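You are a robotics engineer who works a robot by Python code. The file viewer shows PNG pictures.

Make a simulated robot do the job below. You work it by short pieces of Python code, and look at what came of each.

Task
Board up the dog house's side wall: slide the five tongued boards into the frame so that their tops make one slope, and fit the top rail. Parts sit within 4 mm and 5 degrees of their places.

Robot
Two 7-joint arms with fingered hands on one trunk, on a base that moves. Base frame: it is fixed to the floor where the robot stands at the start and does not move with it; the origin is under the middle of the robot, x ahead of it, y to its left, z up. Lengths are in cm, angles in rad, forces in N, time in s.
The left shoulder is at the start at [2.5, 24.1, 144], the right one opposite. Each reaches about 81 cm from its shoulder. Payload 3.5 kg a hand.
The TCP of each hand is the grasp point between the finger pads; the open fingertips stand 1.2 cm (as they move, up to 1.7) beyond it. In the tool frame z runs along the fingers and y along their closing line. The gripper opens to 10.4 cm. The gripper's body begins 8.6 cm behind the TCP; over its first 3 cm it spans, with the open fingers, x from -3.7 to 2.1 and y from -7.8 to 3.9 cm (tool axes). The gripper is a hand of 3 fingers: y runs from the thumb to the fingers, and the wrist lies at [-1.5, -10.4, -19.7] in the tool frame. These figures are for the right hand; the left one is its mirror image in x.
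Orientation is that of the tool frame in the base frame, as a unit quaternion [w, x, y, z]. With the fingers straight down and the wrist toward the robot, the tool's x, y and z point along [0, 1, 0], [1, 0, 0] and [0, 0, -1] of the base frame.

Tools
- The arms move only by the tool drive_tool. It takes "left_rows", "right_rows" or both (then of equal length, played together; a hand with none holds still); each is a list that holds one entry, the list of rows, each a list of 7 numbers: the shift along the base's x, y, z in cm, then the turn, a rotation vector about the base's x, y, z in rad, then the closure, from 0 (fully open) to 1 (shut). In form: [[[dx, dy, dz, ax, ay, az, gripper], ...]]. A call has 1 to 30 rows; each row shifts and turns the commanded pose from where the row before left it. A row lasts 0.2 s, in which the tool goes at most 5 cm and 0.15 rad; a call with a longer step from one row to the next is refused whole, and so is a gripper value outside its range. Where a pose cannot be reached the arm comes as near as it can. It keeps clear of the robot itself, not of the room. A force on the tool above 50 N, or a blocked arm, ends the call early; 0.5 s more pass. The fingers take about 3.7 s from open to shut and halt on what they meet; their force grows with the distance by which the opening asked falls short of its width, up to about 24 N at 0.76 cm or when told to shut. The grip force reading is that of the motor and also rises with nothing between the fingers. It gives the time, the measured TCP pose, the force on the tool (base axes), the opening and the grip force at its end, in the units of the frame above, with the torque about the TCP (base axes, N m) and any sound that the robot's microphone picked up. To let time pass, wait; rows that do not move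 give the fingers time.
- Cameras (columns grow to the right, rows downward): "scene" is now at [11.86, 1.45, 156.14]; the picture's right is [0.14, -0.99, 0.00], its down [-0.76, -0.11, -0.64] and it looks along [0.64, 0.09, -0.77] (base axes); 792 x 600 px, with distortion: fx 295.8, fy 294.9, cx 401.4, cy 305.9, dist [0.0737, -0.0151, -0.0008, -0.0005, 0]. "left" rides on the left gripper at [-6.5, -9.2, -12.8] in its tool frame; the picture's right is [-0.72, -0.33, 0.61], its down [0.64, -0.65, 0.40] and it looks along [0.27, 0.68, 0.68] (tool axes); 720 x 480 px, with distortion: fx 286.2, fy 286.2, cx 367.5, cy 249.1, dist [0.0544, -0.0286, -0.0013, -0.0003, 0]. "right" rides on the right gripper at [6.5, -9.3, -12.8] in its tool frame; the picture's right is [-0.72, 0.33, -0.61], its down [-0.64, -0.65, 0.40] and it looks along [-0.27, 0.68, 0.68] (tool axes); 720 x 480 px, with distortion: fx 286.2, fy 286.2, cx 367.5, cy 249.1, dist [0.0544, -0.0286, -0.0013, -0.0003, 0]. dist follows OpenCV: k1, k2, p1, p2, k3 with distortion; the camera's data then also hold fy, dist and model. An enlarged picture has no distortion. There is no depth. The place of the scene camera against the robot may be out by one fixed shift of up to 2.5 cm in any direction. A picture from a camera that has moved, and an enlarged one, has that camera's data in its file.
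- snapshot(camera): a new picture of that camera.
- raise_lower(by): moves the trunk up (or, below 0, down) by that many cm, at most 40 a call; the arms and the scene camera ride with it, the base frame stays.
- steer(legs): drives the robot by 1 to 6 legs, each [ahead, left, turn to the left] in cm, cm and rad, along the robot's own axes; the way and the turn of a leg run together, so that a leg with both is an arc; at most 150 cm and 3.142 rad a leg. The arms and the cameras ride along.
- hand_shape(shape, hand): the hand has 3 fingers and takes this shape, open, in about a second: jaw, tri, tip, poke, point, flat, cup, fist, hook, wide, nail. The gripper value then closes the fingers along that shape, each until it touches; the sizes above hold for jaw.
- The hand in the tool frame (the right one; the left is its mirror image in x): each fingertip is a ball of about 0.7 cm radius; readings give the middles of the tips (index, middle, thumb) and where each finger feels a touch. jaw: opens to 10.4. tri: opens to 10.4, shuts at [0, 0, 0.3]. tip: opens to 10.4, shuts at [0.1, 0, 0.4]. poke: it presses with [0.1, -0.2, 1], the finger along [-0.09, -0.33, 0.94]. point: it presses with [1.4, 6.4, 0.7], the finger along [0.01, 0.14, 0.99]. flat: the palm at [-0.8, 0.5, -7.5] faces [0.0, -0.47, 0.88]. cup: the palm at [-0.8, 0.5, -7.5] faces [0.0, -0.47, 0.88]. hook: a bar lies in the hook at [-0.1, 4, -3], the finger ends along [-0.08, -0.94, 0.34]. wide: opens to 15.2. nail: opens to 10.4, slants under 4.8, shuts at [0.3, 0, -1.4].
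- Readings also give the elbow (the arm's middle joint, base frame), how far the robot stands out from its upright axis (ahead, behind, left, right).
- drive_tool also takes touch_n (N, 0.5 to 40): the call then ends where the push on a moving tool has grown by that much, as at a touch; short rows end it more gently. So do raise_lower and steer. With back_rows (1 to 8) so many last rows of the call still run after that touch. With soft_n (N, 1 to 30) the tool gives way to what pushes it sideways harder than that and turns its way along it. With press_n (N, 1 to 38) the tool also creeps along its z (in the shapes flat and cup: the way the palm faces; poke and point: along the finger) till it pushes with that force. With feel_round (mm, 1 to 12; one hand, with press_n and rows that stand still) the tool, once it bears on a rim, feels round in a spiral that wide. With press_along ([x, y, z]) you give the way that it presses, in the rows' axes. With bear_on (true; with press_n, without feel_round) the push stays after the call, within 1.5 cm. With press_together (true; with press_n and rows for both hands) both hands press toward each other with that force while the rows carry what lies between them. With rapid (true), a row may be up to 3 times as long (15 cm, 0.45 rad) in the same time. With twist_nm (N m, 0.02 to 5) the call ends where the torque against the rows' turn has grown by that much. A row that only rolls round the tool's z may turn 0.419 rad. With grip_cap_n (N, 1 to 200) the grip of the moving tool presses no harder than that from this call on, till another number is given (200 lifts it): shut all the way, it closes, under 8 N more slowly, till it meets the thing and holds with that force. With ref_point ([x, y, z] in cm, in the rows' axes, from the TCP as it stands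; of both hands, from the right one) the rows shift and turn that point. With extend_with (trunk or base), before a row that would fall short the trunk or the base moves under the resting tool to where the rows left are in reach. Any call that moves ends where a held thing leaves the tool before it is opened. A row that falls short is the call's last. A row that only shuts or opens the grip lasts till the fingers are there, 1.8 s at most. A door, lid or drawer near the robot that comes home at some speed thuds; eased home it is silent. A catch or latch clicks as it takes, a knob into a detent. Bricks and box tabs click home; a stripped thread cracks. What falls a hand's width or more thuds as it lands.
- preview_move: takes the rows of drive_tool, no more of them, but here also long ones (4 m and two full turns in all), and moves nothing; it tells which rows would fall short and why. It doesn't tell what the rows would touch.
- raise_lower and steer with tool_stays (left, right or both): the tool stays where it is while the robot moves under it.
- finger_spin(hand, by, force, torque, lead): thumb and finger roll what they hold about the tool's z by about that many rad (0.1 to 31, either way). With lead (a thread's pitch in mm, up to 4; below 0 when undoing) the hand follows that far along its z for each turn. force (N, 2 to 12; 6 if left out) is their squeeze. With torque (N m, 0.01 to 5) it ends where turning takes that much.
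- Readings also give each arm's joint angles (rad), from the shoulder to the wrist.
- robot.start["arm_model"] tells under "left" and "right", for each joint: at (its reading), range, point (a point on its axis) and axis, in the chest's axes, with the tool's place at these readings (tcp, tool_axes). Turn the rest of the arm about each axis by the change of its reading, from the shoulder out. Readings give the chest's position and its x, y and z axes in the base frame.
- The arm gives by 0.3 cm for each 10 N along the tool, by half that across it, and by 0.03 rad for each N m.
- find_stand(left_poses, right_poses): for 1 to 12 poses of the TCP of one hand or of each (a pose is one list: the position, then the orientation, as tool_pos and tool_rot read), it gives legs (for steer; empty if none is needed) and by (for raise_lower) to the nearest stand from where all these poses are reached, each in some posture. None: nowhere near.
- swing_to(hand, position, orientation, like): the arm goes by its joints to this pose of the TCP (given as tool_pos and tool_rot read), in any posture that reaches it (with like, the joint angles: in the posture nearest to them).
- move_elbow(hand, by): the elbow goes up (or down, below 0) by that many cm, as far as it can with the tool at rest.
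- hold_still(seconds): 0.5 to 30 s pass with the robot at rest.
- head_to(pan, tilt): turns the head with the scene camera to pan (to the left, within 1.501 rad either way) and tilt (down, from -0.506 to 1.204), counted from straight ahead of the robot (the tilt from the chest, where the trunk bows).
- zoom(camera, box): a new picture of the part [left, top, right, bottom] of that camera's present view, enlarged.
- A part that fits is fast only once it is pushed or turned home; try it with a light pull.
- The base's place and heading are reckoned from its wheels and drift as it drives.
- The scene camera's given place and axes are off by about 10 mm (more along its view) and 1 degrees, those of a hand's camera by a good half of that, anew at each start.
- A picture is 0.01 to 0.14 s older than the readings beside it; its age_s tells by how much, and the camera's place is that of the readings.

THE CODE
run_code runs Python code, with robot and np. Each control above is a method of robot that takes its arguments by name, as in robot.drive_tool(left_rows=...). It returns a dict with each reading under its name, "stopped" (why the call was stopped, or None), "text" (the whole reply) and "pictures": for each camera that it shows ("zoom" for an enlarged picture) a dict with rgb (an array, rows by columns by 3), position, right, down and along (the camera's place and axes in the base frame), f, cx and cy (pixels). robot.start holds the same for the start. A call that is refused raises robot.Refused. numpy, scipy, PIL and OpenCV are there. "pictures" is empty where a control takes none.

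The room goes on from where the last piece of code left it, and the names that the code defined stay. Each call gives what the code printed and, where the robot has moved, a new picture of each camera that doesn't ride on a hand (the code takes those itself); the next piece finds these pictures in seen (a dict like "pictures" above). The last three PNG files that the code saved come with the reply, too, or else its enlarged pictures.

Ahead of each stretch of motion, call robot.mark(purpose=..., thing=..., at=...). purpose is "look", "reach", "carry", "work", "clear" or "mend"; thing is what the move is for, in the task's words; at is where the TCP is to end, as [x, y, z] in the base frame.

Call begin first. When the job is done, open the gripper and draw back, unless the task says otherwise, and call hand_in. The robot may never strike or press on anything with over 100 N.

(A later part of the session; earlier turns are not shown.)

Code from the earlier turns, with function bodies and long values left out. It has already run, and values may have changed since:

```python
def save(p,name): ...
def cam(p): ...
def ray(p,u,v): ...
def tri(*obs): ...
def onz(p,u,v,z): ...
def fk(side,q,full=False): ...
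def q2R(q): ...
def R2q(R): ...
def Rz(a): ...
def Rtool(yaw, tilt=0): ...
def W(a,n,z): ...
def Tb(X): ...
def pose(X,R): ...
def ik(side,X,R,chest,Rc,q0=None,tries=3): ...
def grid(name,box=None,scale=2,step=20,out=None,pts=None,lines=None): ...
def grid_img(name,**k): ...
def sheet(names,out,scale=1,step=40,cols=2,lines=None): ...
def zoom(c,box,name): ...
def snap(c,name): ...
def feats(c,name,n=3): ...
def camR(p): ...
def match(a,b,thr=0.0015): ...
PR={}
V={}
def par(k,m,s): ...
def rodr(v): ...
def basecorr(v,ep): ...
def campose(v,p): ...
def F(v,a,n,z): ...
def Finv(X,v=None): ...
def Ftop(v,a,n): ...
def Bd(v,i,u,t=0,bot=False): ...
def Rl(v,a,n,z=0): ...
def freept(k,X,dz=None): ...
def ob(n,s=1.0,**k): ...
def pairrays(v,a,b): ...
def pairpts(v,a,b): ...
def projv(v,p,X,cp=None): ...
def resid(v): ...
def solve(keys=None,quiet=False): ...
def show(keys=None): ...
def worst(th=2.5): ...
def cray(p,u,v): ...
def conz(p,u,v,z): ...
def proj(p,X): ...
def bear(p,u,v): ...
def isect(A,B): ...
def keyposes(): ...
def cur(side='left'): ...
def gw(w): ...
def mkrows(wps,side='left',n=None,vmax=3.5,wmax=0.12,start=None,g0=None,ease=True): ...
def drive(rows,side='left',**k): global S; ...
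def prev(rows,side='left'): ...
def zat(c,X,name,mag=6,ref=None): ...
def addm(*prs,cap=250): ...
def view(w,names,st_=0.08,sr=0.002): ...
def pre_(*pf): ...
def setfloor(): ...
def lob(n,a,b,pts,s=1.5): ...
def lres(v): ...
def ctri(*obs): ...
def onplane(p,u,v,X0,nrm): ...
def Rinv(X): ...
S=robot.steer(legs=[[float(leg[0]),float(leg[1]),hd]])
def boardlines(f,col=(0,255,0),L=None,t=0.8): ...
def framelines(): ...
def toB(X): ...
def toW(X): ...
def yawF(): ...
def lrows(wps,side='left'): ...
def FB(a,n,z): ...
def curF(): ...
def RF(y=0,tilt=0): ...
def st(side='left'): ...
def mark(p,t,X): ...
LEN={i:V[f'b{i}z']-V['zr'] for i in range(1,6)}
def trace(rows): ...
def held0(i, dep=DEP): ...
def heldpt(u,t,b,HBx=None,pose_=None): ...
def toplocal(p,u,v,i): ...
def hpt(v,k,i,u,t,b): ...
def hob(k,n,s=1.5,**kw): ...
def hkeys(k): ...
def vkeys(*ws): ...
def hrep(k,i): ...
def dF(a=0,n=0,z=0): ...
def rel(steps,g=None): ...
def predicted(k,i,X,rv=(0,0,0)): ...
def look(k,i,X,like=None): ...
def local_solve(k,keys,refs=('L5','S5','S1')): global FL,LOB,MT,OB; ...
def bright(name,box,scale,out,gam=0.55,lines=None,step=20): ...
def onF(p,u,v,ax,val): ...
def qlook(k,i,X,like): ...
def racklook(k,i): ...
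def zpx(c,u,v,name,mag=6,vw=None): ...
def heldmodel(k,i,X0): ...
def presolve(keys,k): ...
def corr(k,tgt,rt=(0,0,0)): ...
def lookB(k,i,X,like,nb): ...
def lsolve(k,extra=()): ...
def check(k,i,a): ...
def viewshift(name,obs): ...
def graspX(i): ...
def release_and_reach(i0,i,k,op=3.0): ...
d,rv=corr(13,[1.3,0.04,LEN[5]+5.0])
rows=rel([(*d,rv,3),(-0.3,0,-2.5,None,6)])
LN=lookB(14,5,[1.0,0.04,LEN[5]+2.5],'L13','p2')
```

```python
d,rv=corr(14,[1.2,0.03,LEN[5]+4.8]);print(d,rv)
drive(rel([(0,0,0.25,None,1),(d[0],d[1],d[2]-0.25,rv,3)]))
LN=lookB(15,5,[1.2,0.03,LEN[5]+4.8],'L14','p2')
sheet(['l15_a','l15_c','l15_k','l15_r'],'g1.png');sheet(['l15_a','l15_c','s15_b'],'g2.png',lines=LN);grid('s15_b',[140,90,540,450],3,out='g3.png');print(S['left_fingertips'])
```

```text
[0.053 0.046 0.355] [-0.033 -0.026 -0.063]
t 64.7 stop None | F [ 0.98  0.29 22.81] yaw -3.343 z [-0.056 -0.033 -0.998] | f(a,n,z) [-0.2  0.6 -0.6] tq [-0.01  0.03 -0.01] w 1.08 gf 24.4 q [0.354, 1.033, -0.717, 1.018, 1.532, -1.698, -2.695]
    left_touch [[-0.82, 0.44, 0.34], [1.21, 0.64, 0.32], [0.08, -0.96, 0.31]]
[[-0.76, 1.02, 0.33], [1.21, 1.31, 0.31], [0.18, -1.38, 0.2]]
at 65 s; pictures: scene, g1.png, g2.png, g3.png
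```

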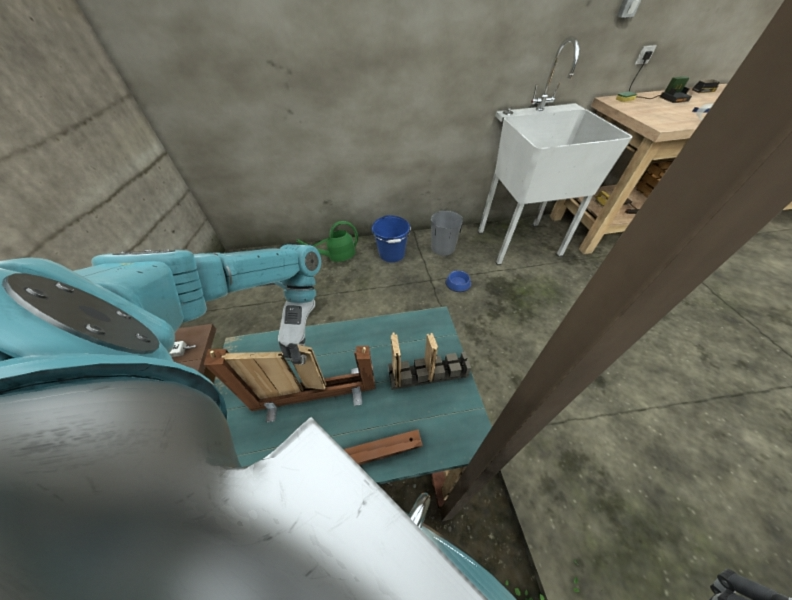

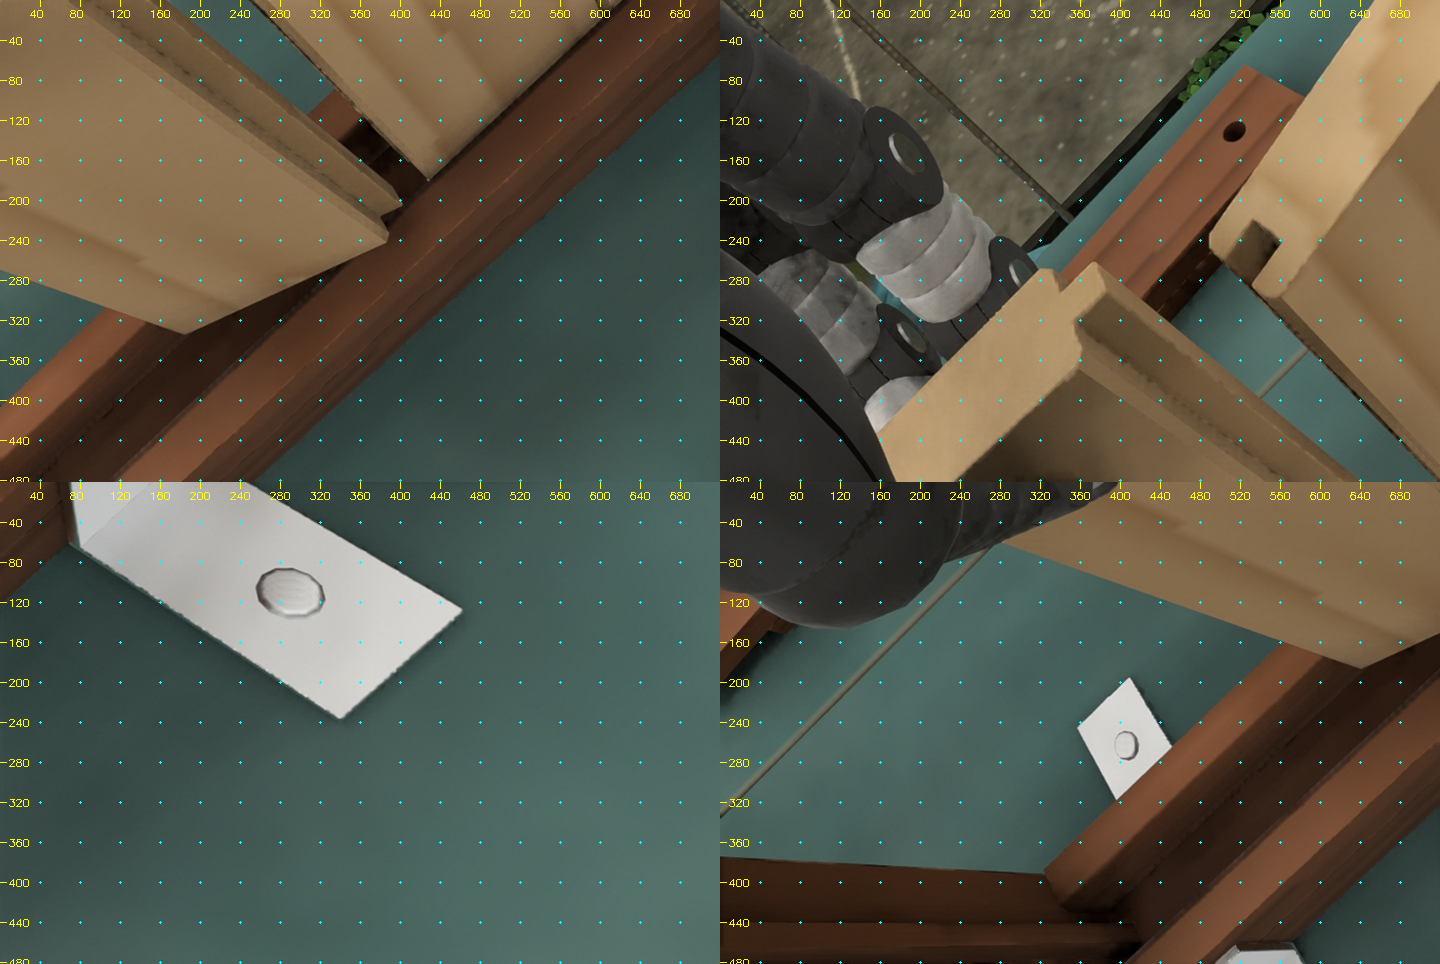

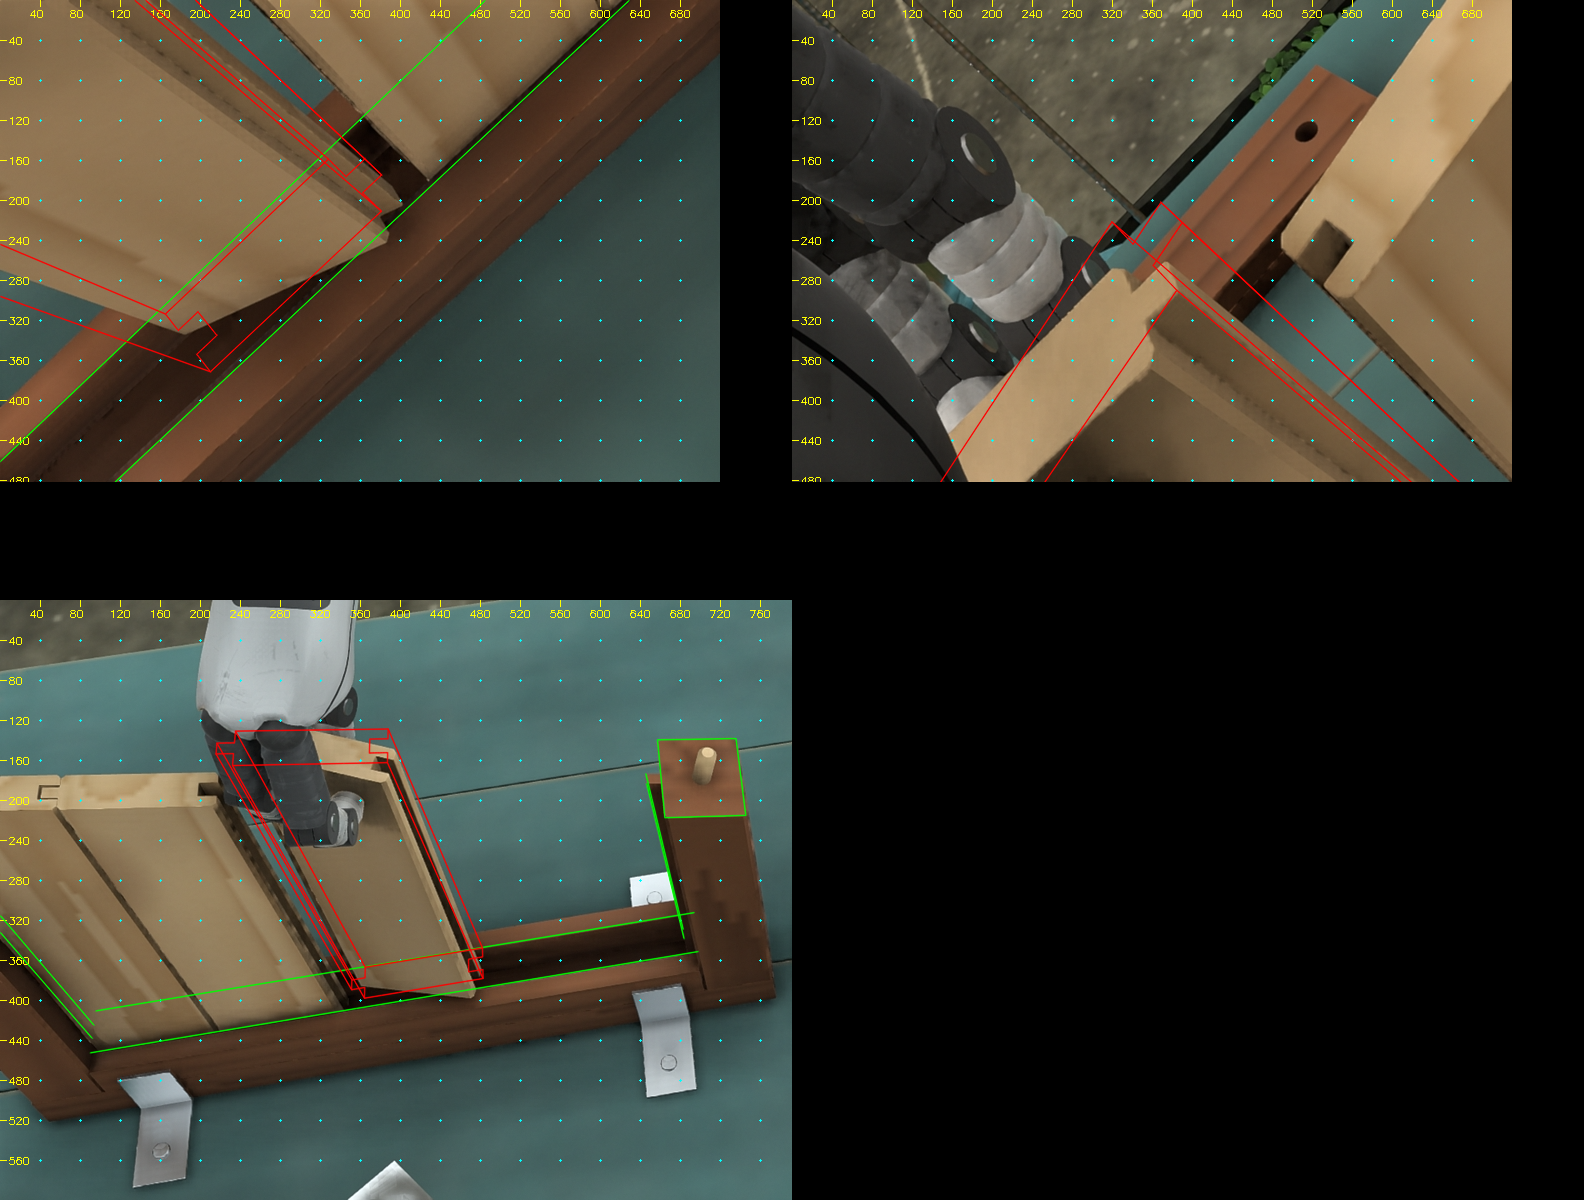

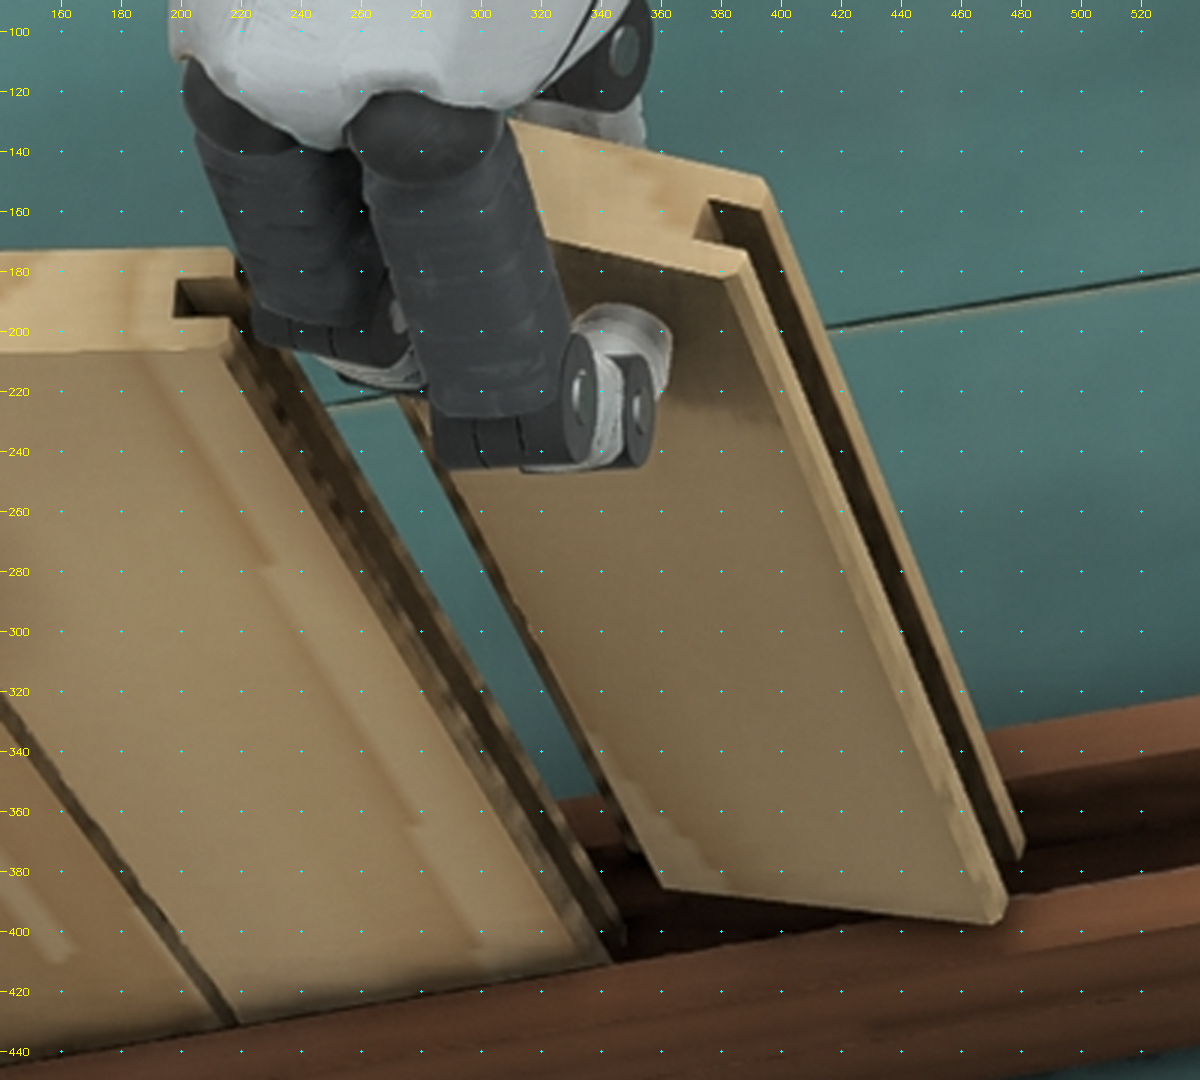

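```python
drive([[0,0,0,0,0,0,gw(1.05)]]*3);print(S['left_fingertips'])
LN=lookB(16,5,[1.2,0.03,LEN[5]+4.8],'L14','p2')
sheet(['l16_a','l16_c','l16_k','l16_r'],'g1.png');sheet(['l16_a','l16_c','s16_b'],'g2.png',lines=LN);grid('s16_b',[140,90,540,450],3,out='g3.png')
```

```text
t 65.8 stop None | F [ 0.96  0.27 22.78] yaw -3.346 z [-0.058 -0.034 -0.998] | f(a,n,z) [-0.   0.  -0.7] tq [ 0.01  0.   -0.01] w 1.33 gf 4.9 q [0.354, 1.033, -0.717, 1.018, 1.531, -1.698, -2.697]
    left_touch [[-0.93, 0.56, 0.29], [1.18, 0.76, 0.36], [0.3, -0.97, 0.32]]
[[-0.89, 1.12, 0.41], [1.2, 1.28, 0.28], [0.2, -1.65, 0.33]]
at 66 s; pictures: scene, g1.png, g2.png, g3.png
```

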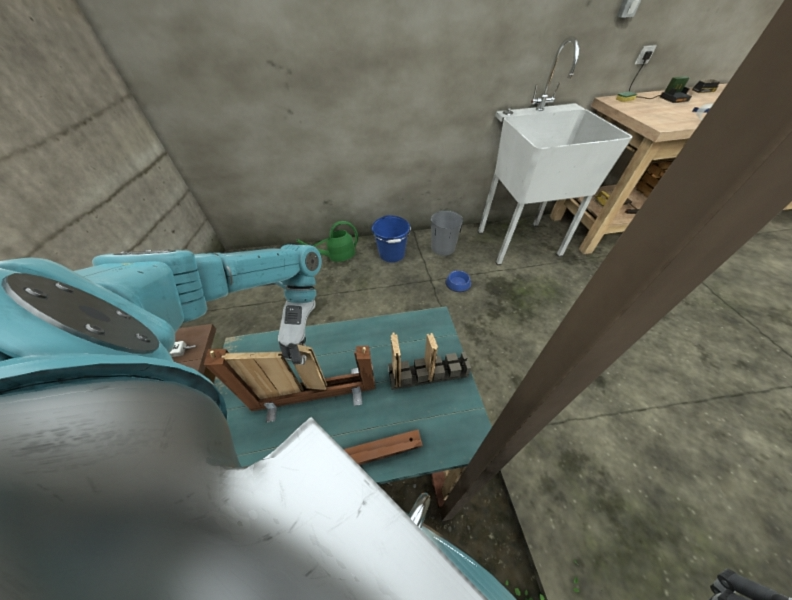

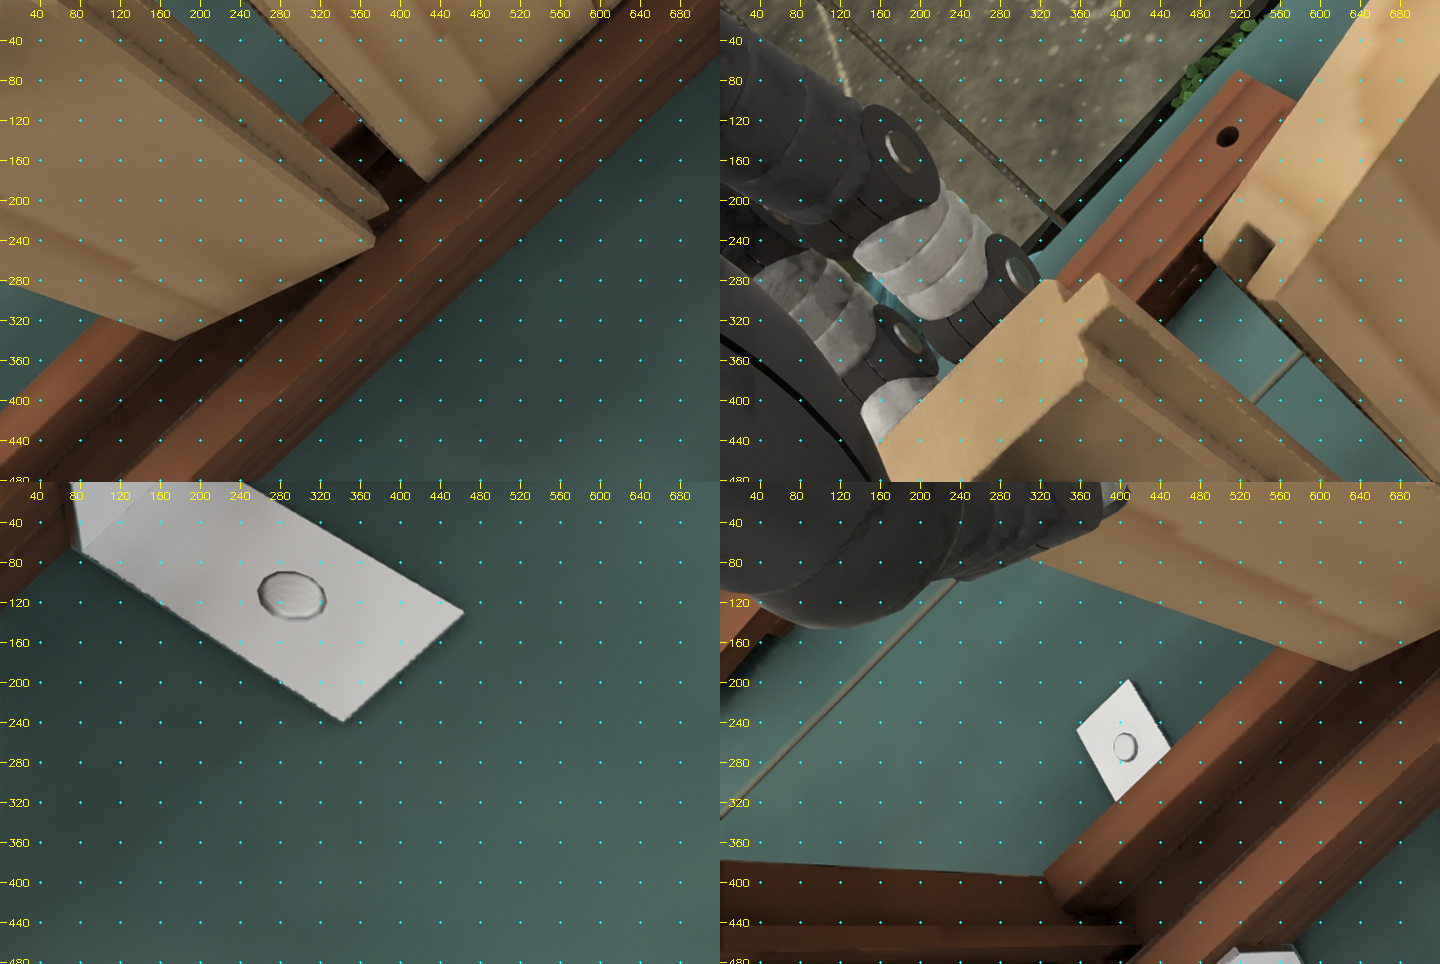

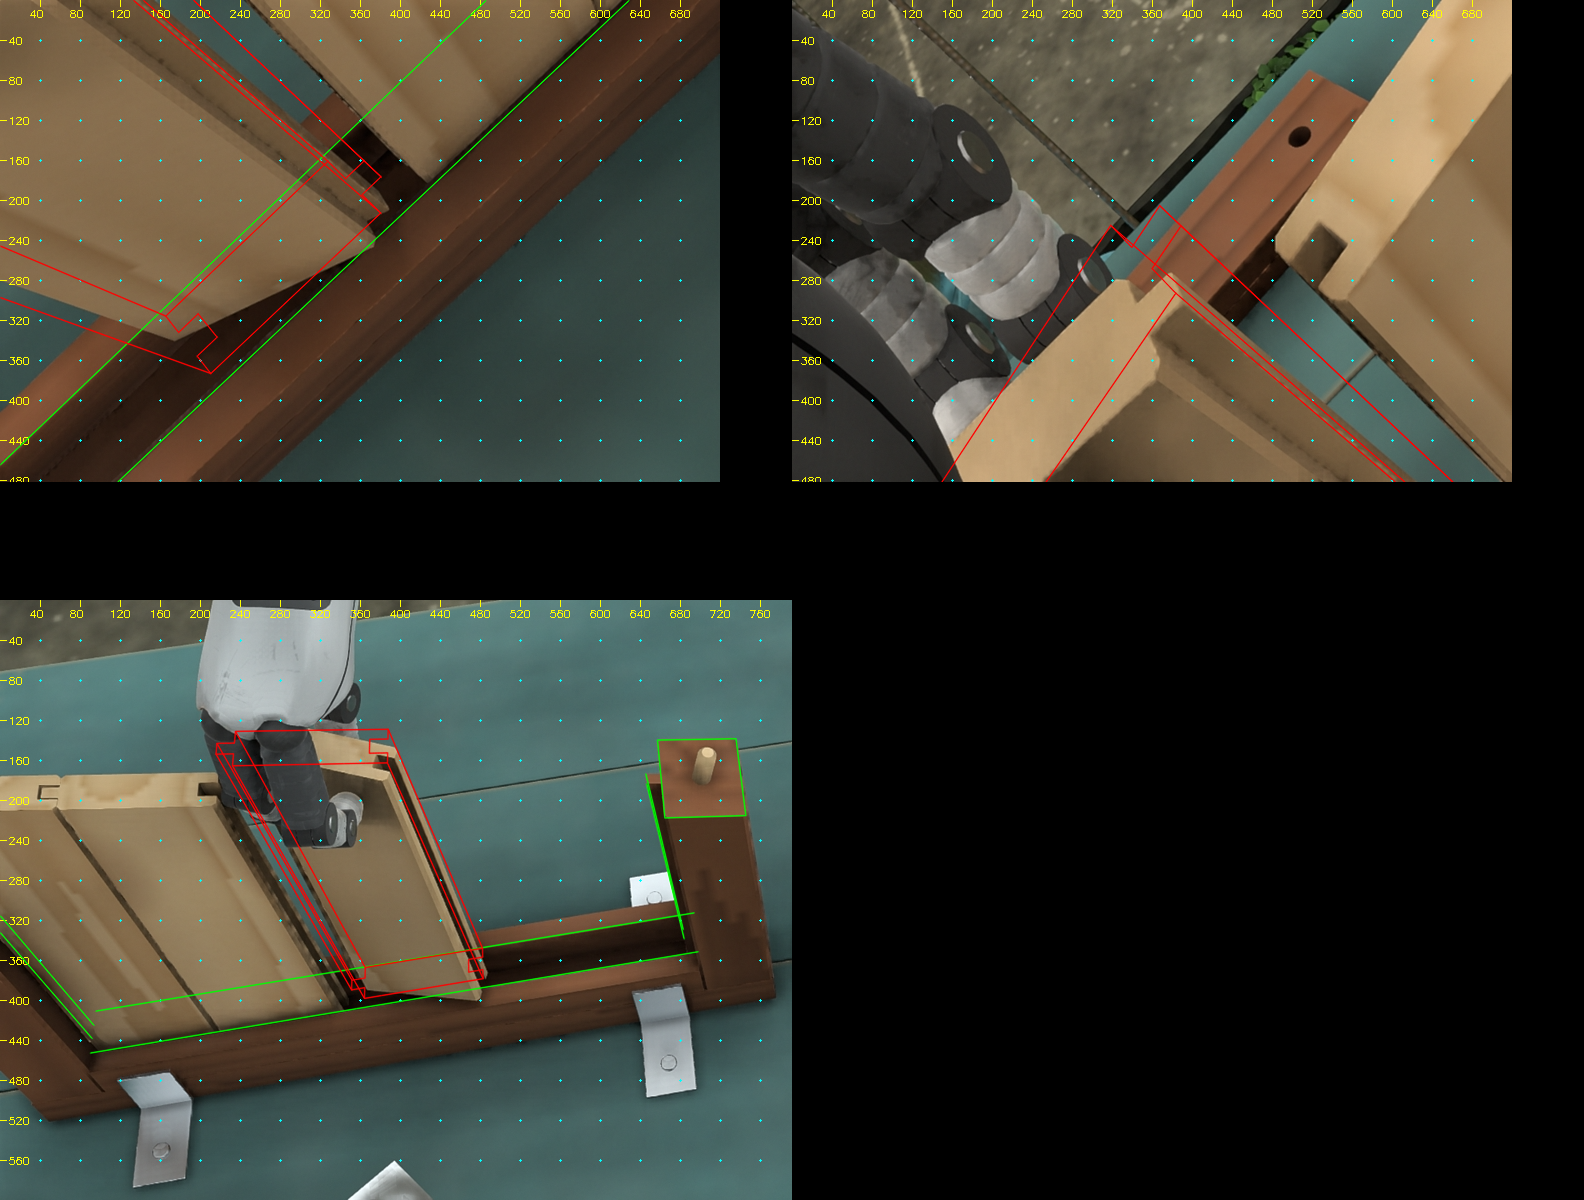

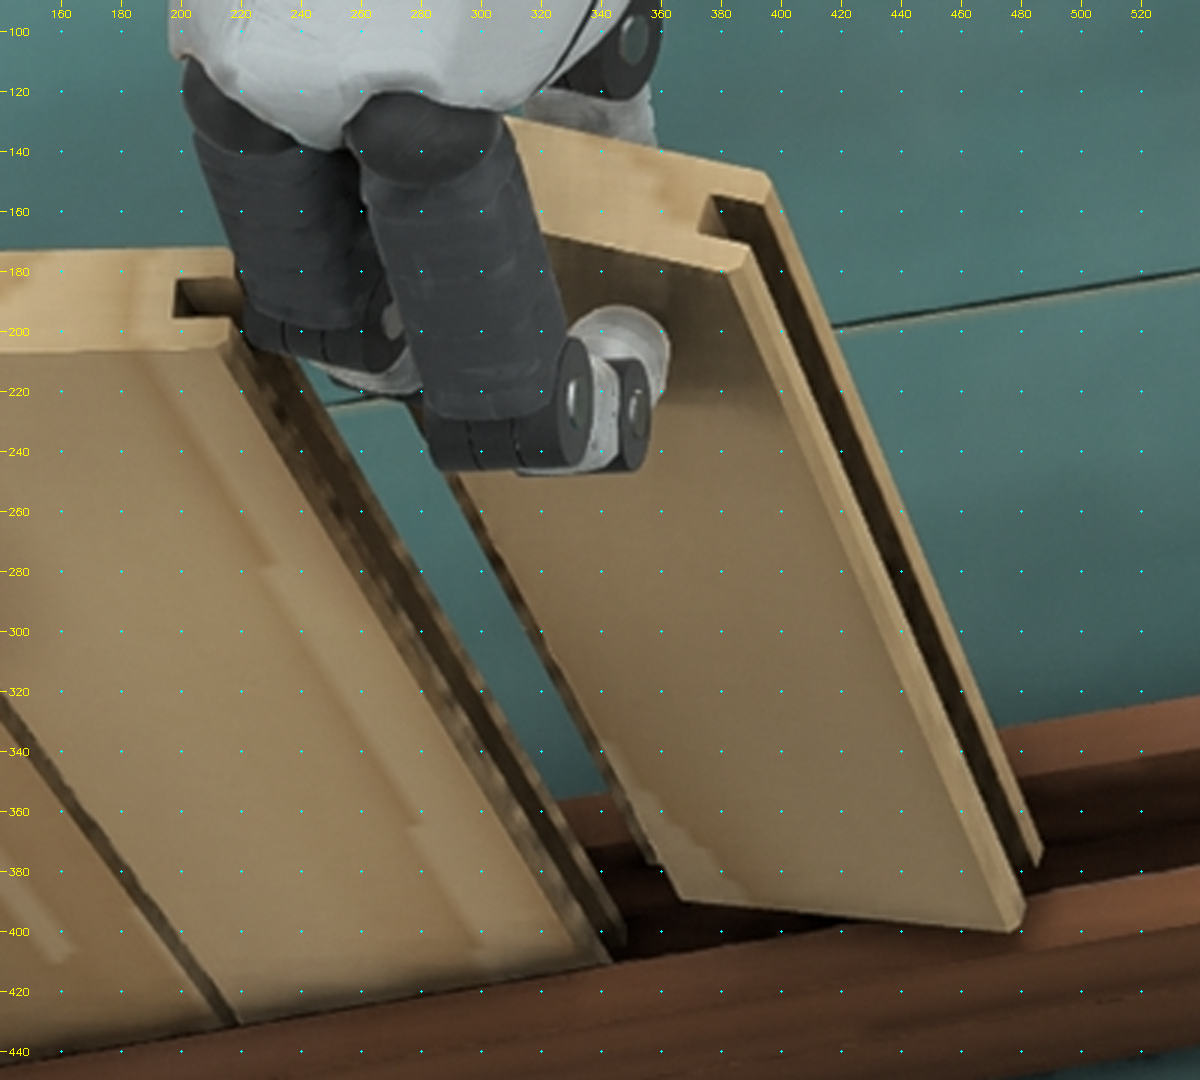

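```python
hob(16,'l16_a',2,bLf=(374,247),bRf=(175,341),bttf=(389,211))
hob(16,'l16_c',2,tttn=(378,272),tttf=(392,294));lob('l16_c','h16tRn','h16tLn',[(160,443),(325,280)],2);lob('l16_c','h16tRf','h16tLf',[(250,479),(366,374)],2)
hob('p2','l16_c',2,tgbn=(531,221),tgbf=(556,246),tgmn=(502,265),tgmf=(526,291));ob('l16_c',2,railLh=(508,136.5))
ob('l16_k',2,k7=(343,240),k8=(464,130));ob('l16_r',1.5,k1=(356,248),k2=(408.5,197))
hob(16,'s16_b',1,tgbf=(377.5,154.5),tgbn=(372.5,167),tgmf=(396,159.5),tgmn=(389.5,171),bgmf=(485.5,379),bLn=(367,389),bRn=(477,400.7),bttn=(356,378));lob('s16_b','h16tRf','h16tLf',[(308,128),(394,146.7)],0.8);lob('s16_b','h16tRn','h16tLn',[(320,166.3),(383,180.5)],0.8)
hob('p2','s16_b',1,tgbf=(199,182.3),tgbn=(197.5,195.5),tgmn=(216.3,195))
V['h16r2']=-0.3;PR['h16r2']=(-0.3,0.15)
lsolve(16);hrep(16,5)
d,rv=corr(16,[1.2,0.03,LEN[5]+4.75]);print(d,rv)
drive(rel([(*d,rv,4)]));print(S['left_fingertips'])
LN=lookB(17,5,[1.2,0.03,LEN[5]+4.75],'L16','p2')
sheet(['l17_a','l17_c','l17_k','l17_r'],'g1.png');sheet(['l17_a','l17_c','s17_b'],'g2.png',lines=LN);grid('s17_b',[140,90,540,450],3,out='g3.png')
```

```text
cost 12.223895846144652 76
cost 12.22389584434623 76
l16_c h16tttf [-0.624  7.956]
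h16t0 1.473(0.019), h16t1 -0.045(0.020), h16t2 24.633(0.028), h16r0 -0.013(0.001), h16r1 0.007(0.001), h16r2 -0.279(0.005)
tongue top [-1.78  0.9  25.5 ]
groove top [ 4.14 -0.82 23.92]
tongue bottom [-1.96  0.65  4.74]
groove bottom [ 3.96 -1.05  4.71]
[-0.255  0.098  0.03 ] [ 0.013 -0.007  0.279]
t 67.1 stop None | F [ 0.85  0.46 22.68] yaw -3.063 z [-0.039 -0.039 -0.998] | f(a,n,z) [-0.3 -0.2 -0.1] tq [ 0.04  0.02 -0.04] w 0.99 gf 2.1 q [0.279, 1.054, -0.625, 0.969, 1.665, -1.634, -2.559]
    left_touch [[-0.62, 0.73, 0.38], [1.19, 0.65, 0.39], [0.19, -0.85, 0.42]]
[[-0.56, 1.18, 0.4], [1.05, 1.27, 0.41], [0.17, -1.44, 0.27]]
at 67 s; pictures: scene, g1.png, g2.png, g3.png
```

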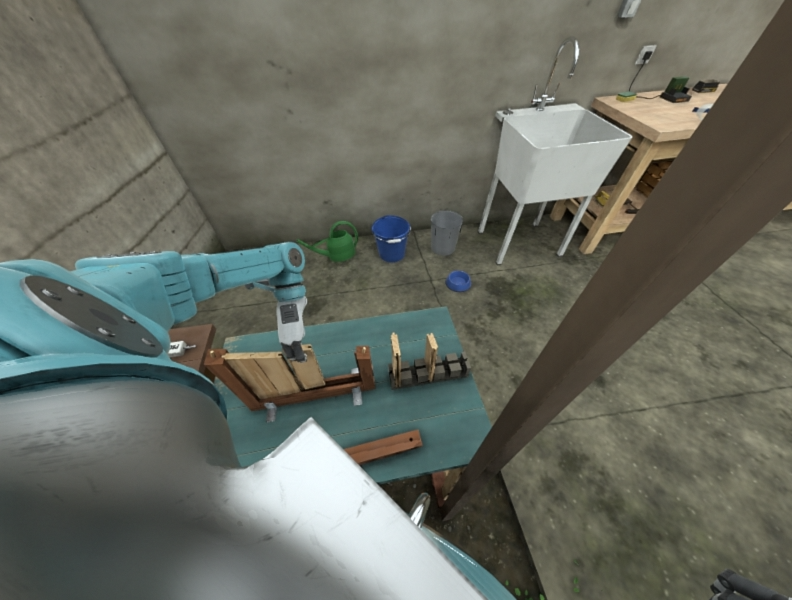

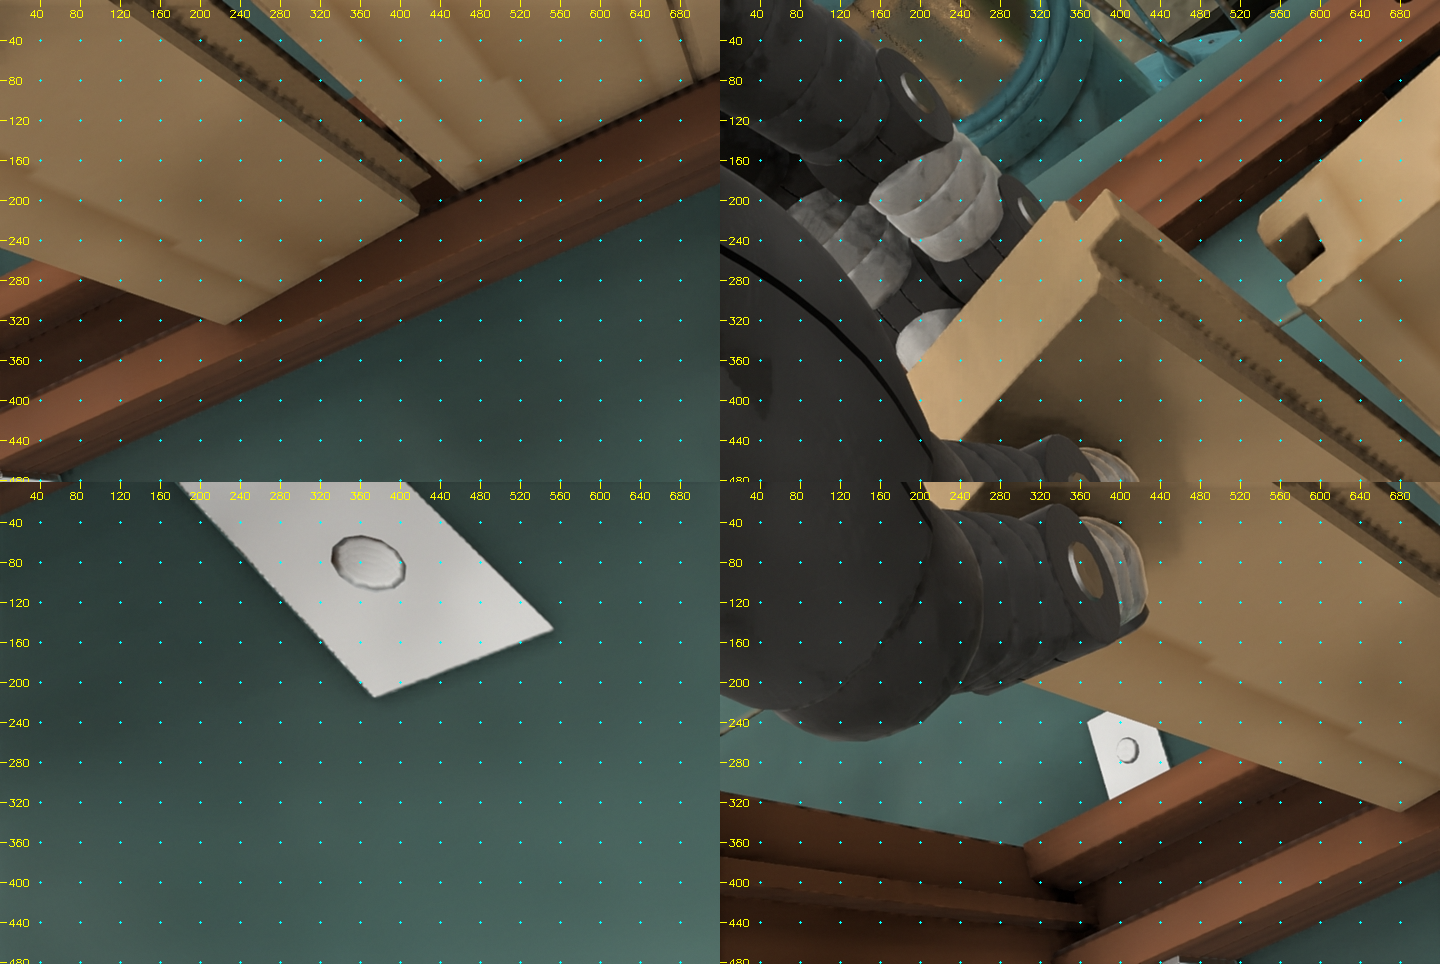

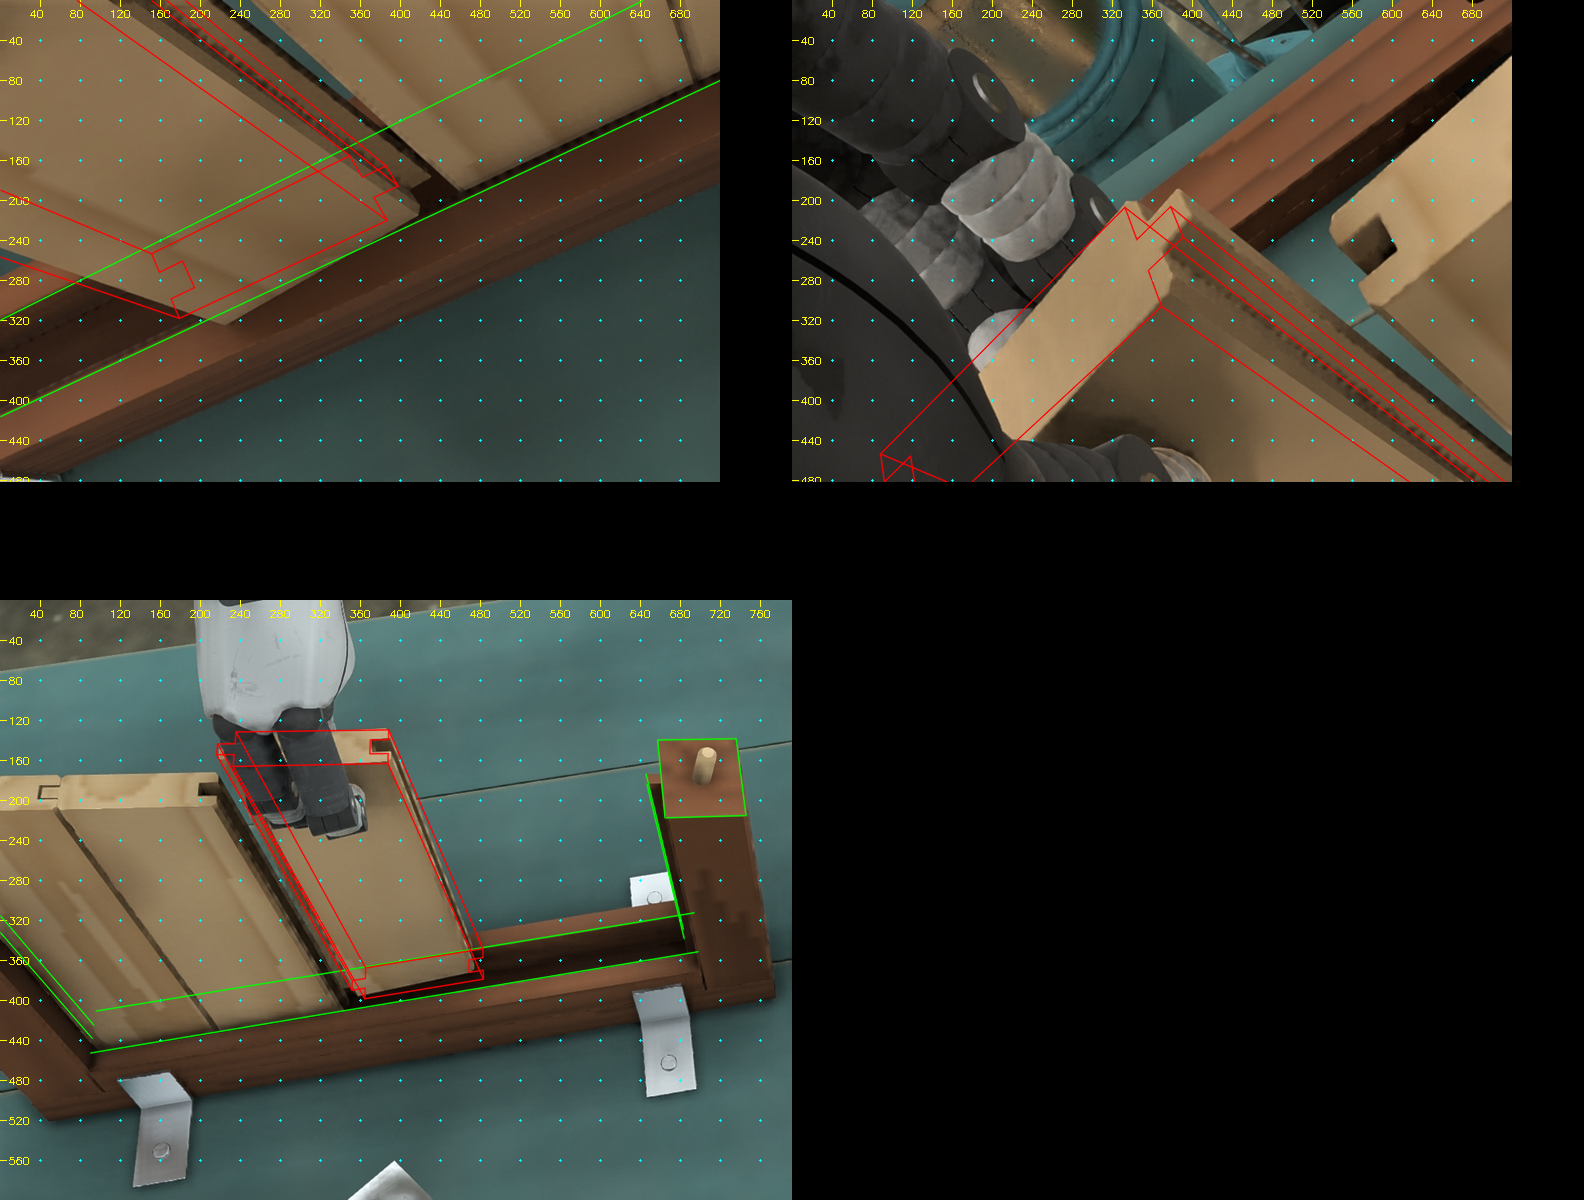

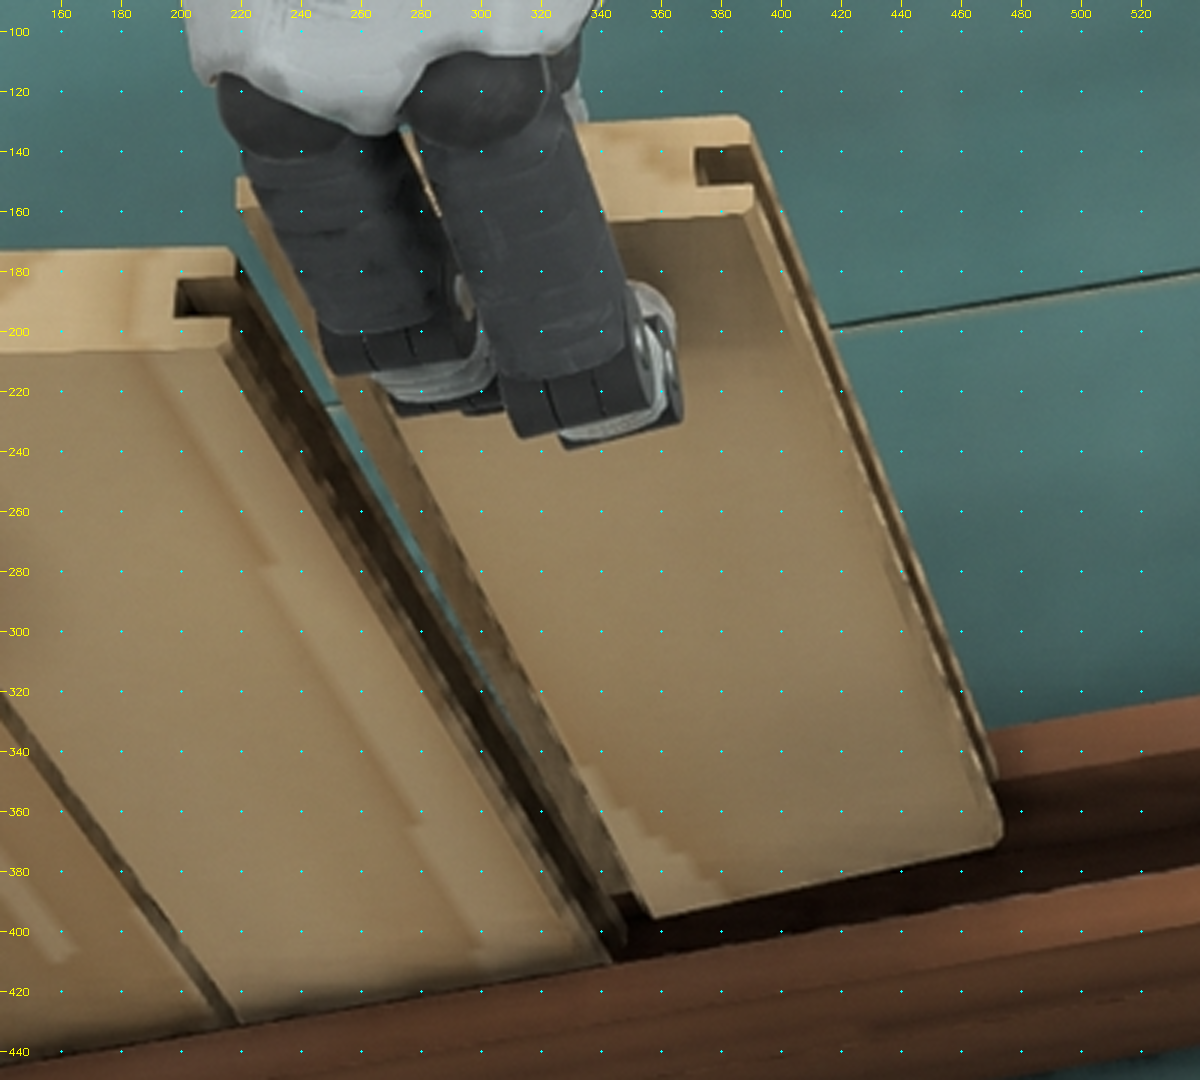

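```python
drive([[0,0,0,0,0,0,1.0]]+rel([(0,0,0.15,None,1),(0,0,0,None,4)],1.0),grip_cap_n=10);print(S['left_fingertips'])
LN=lookB(18,5,[1.2,0.03,LEN[5]+4.75],'L16','p2')
sheet(['l18_a','l18_c','l18_k','l18_r'],'g1.png');sheet(['l18_a','l18_c','s18_b'],'g2.png',lines=LN);grid('s18_b',[140,90,540,450],3,out='g3.png')
```

```text
t 68.7 stop None | F [ 0.83  0.39 22.98] yaw -3.063 z [-0.039 -0.039 -0.998] | f(a,n,z) [-0.1 -0.1  0.1] tq [ 0.03 -0.01 -0.02] w 1.12 gf 10.2 q [0.278, 1.058, -0.623, 0.974, 1.667, -1.634, -2.555]
    left_touch [[-0.65, 0.57, 0.3], [1.16, 0.7, 0.36], [0.17, -1.03, 0.33]]
[[-0.71, 1.08, 0.36], [1.12, 1.2, 0.43], [0.17, -1.44, 0.27]]
at 69 s; pictures: scene, g1.png, g2.png, g3.png
```

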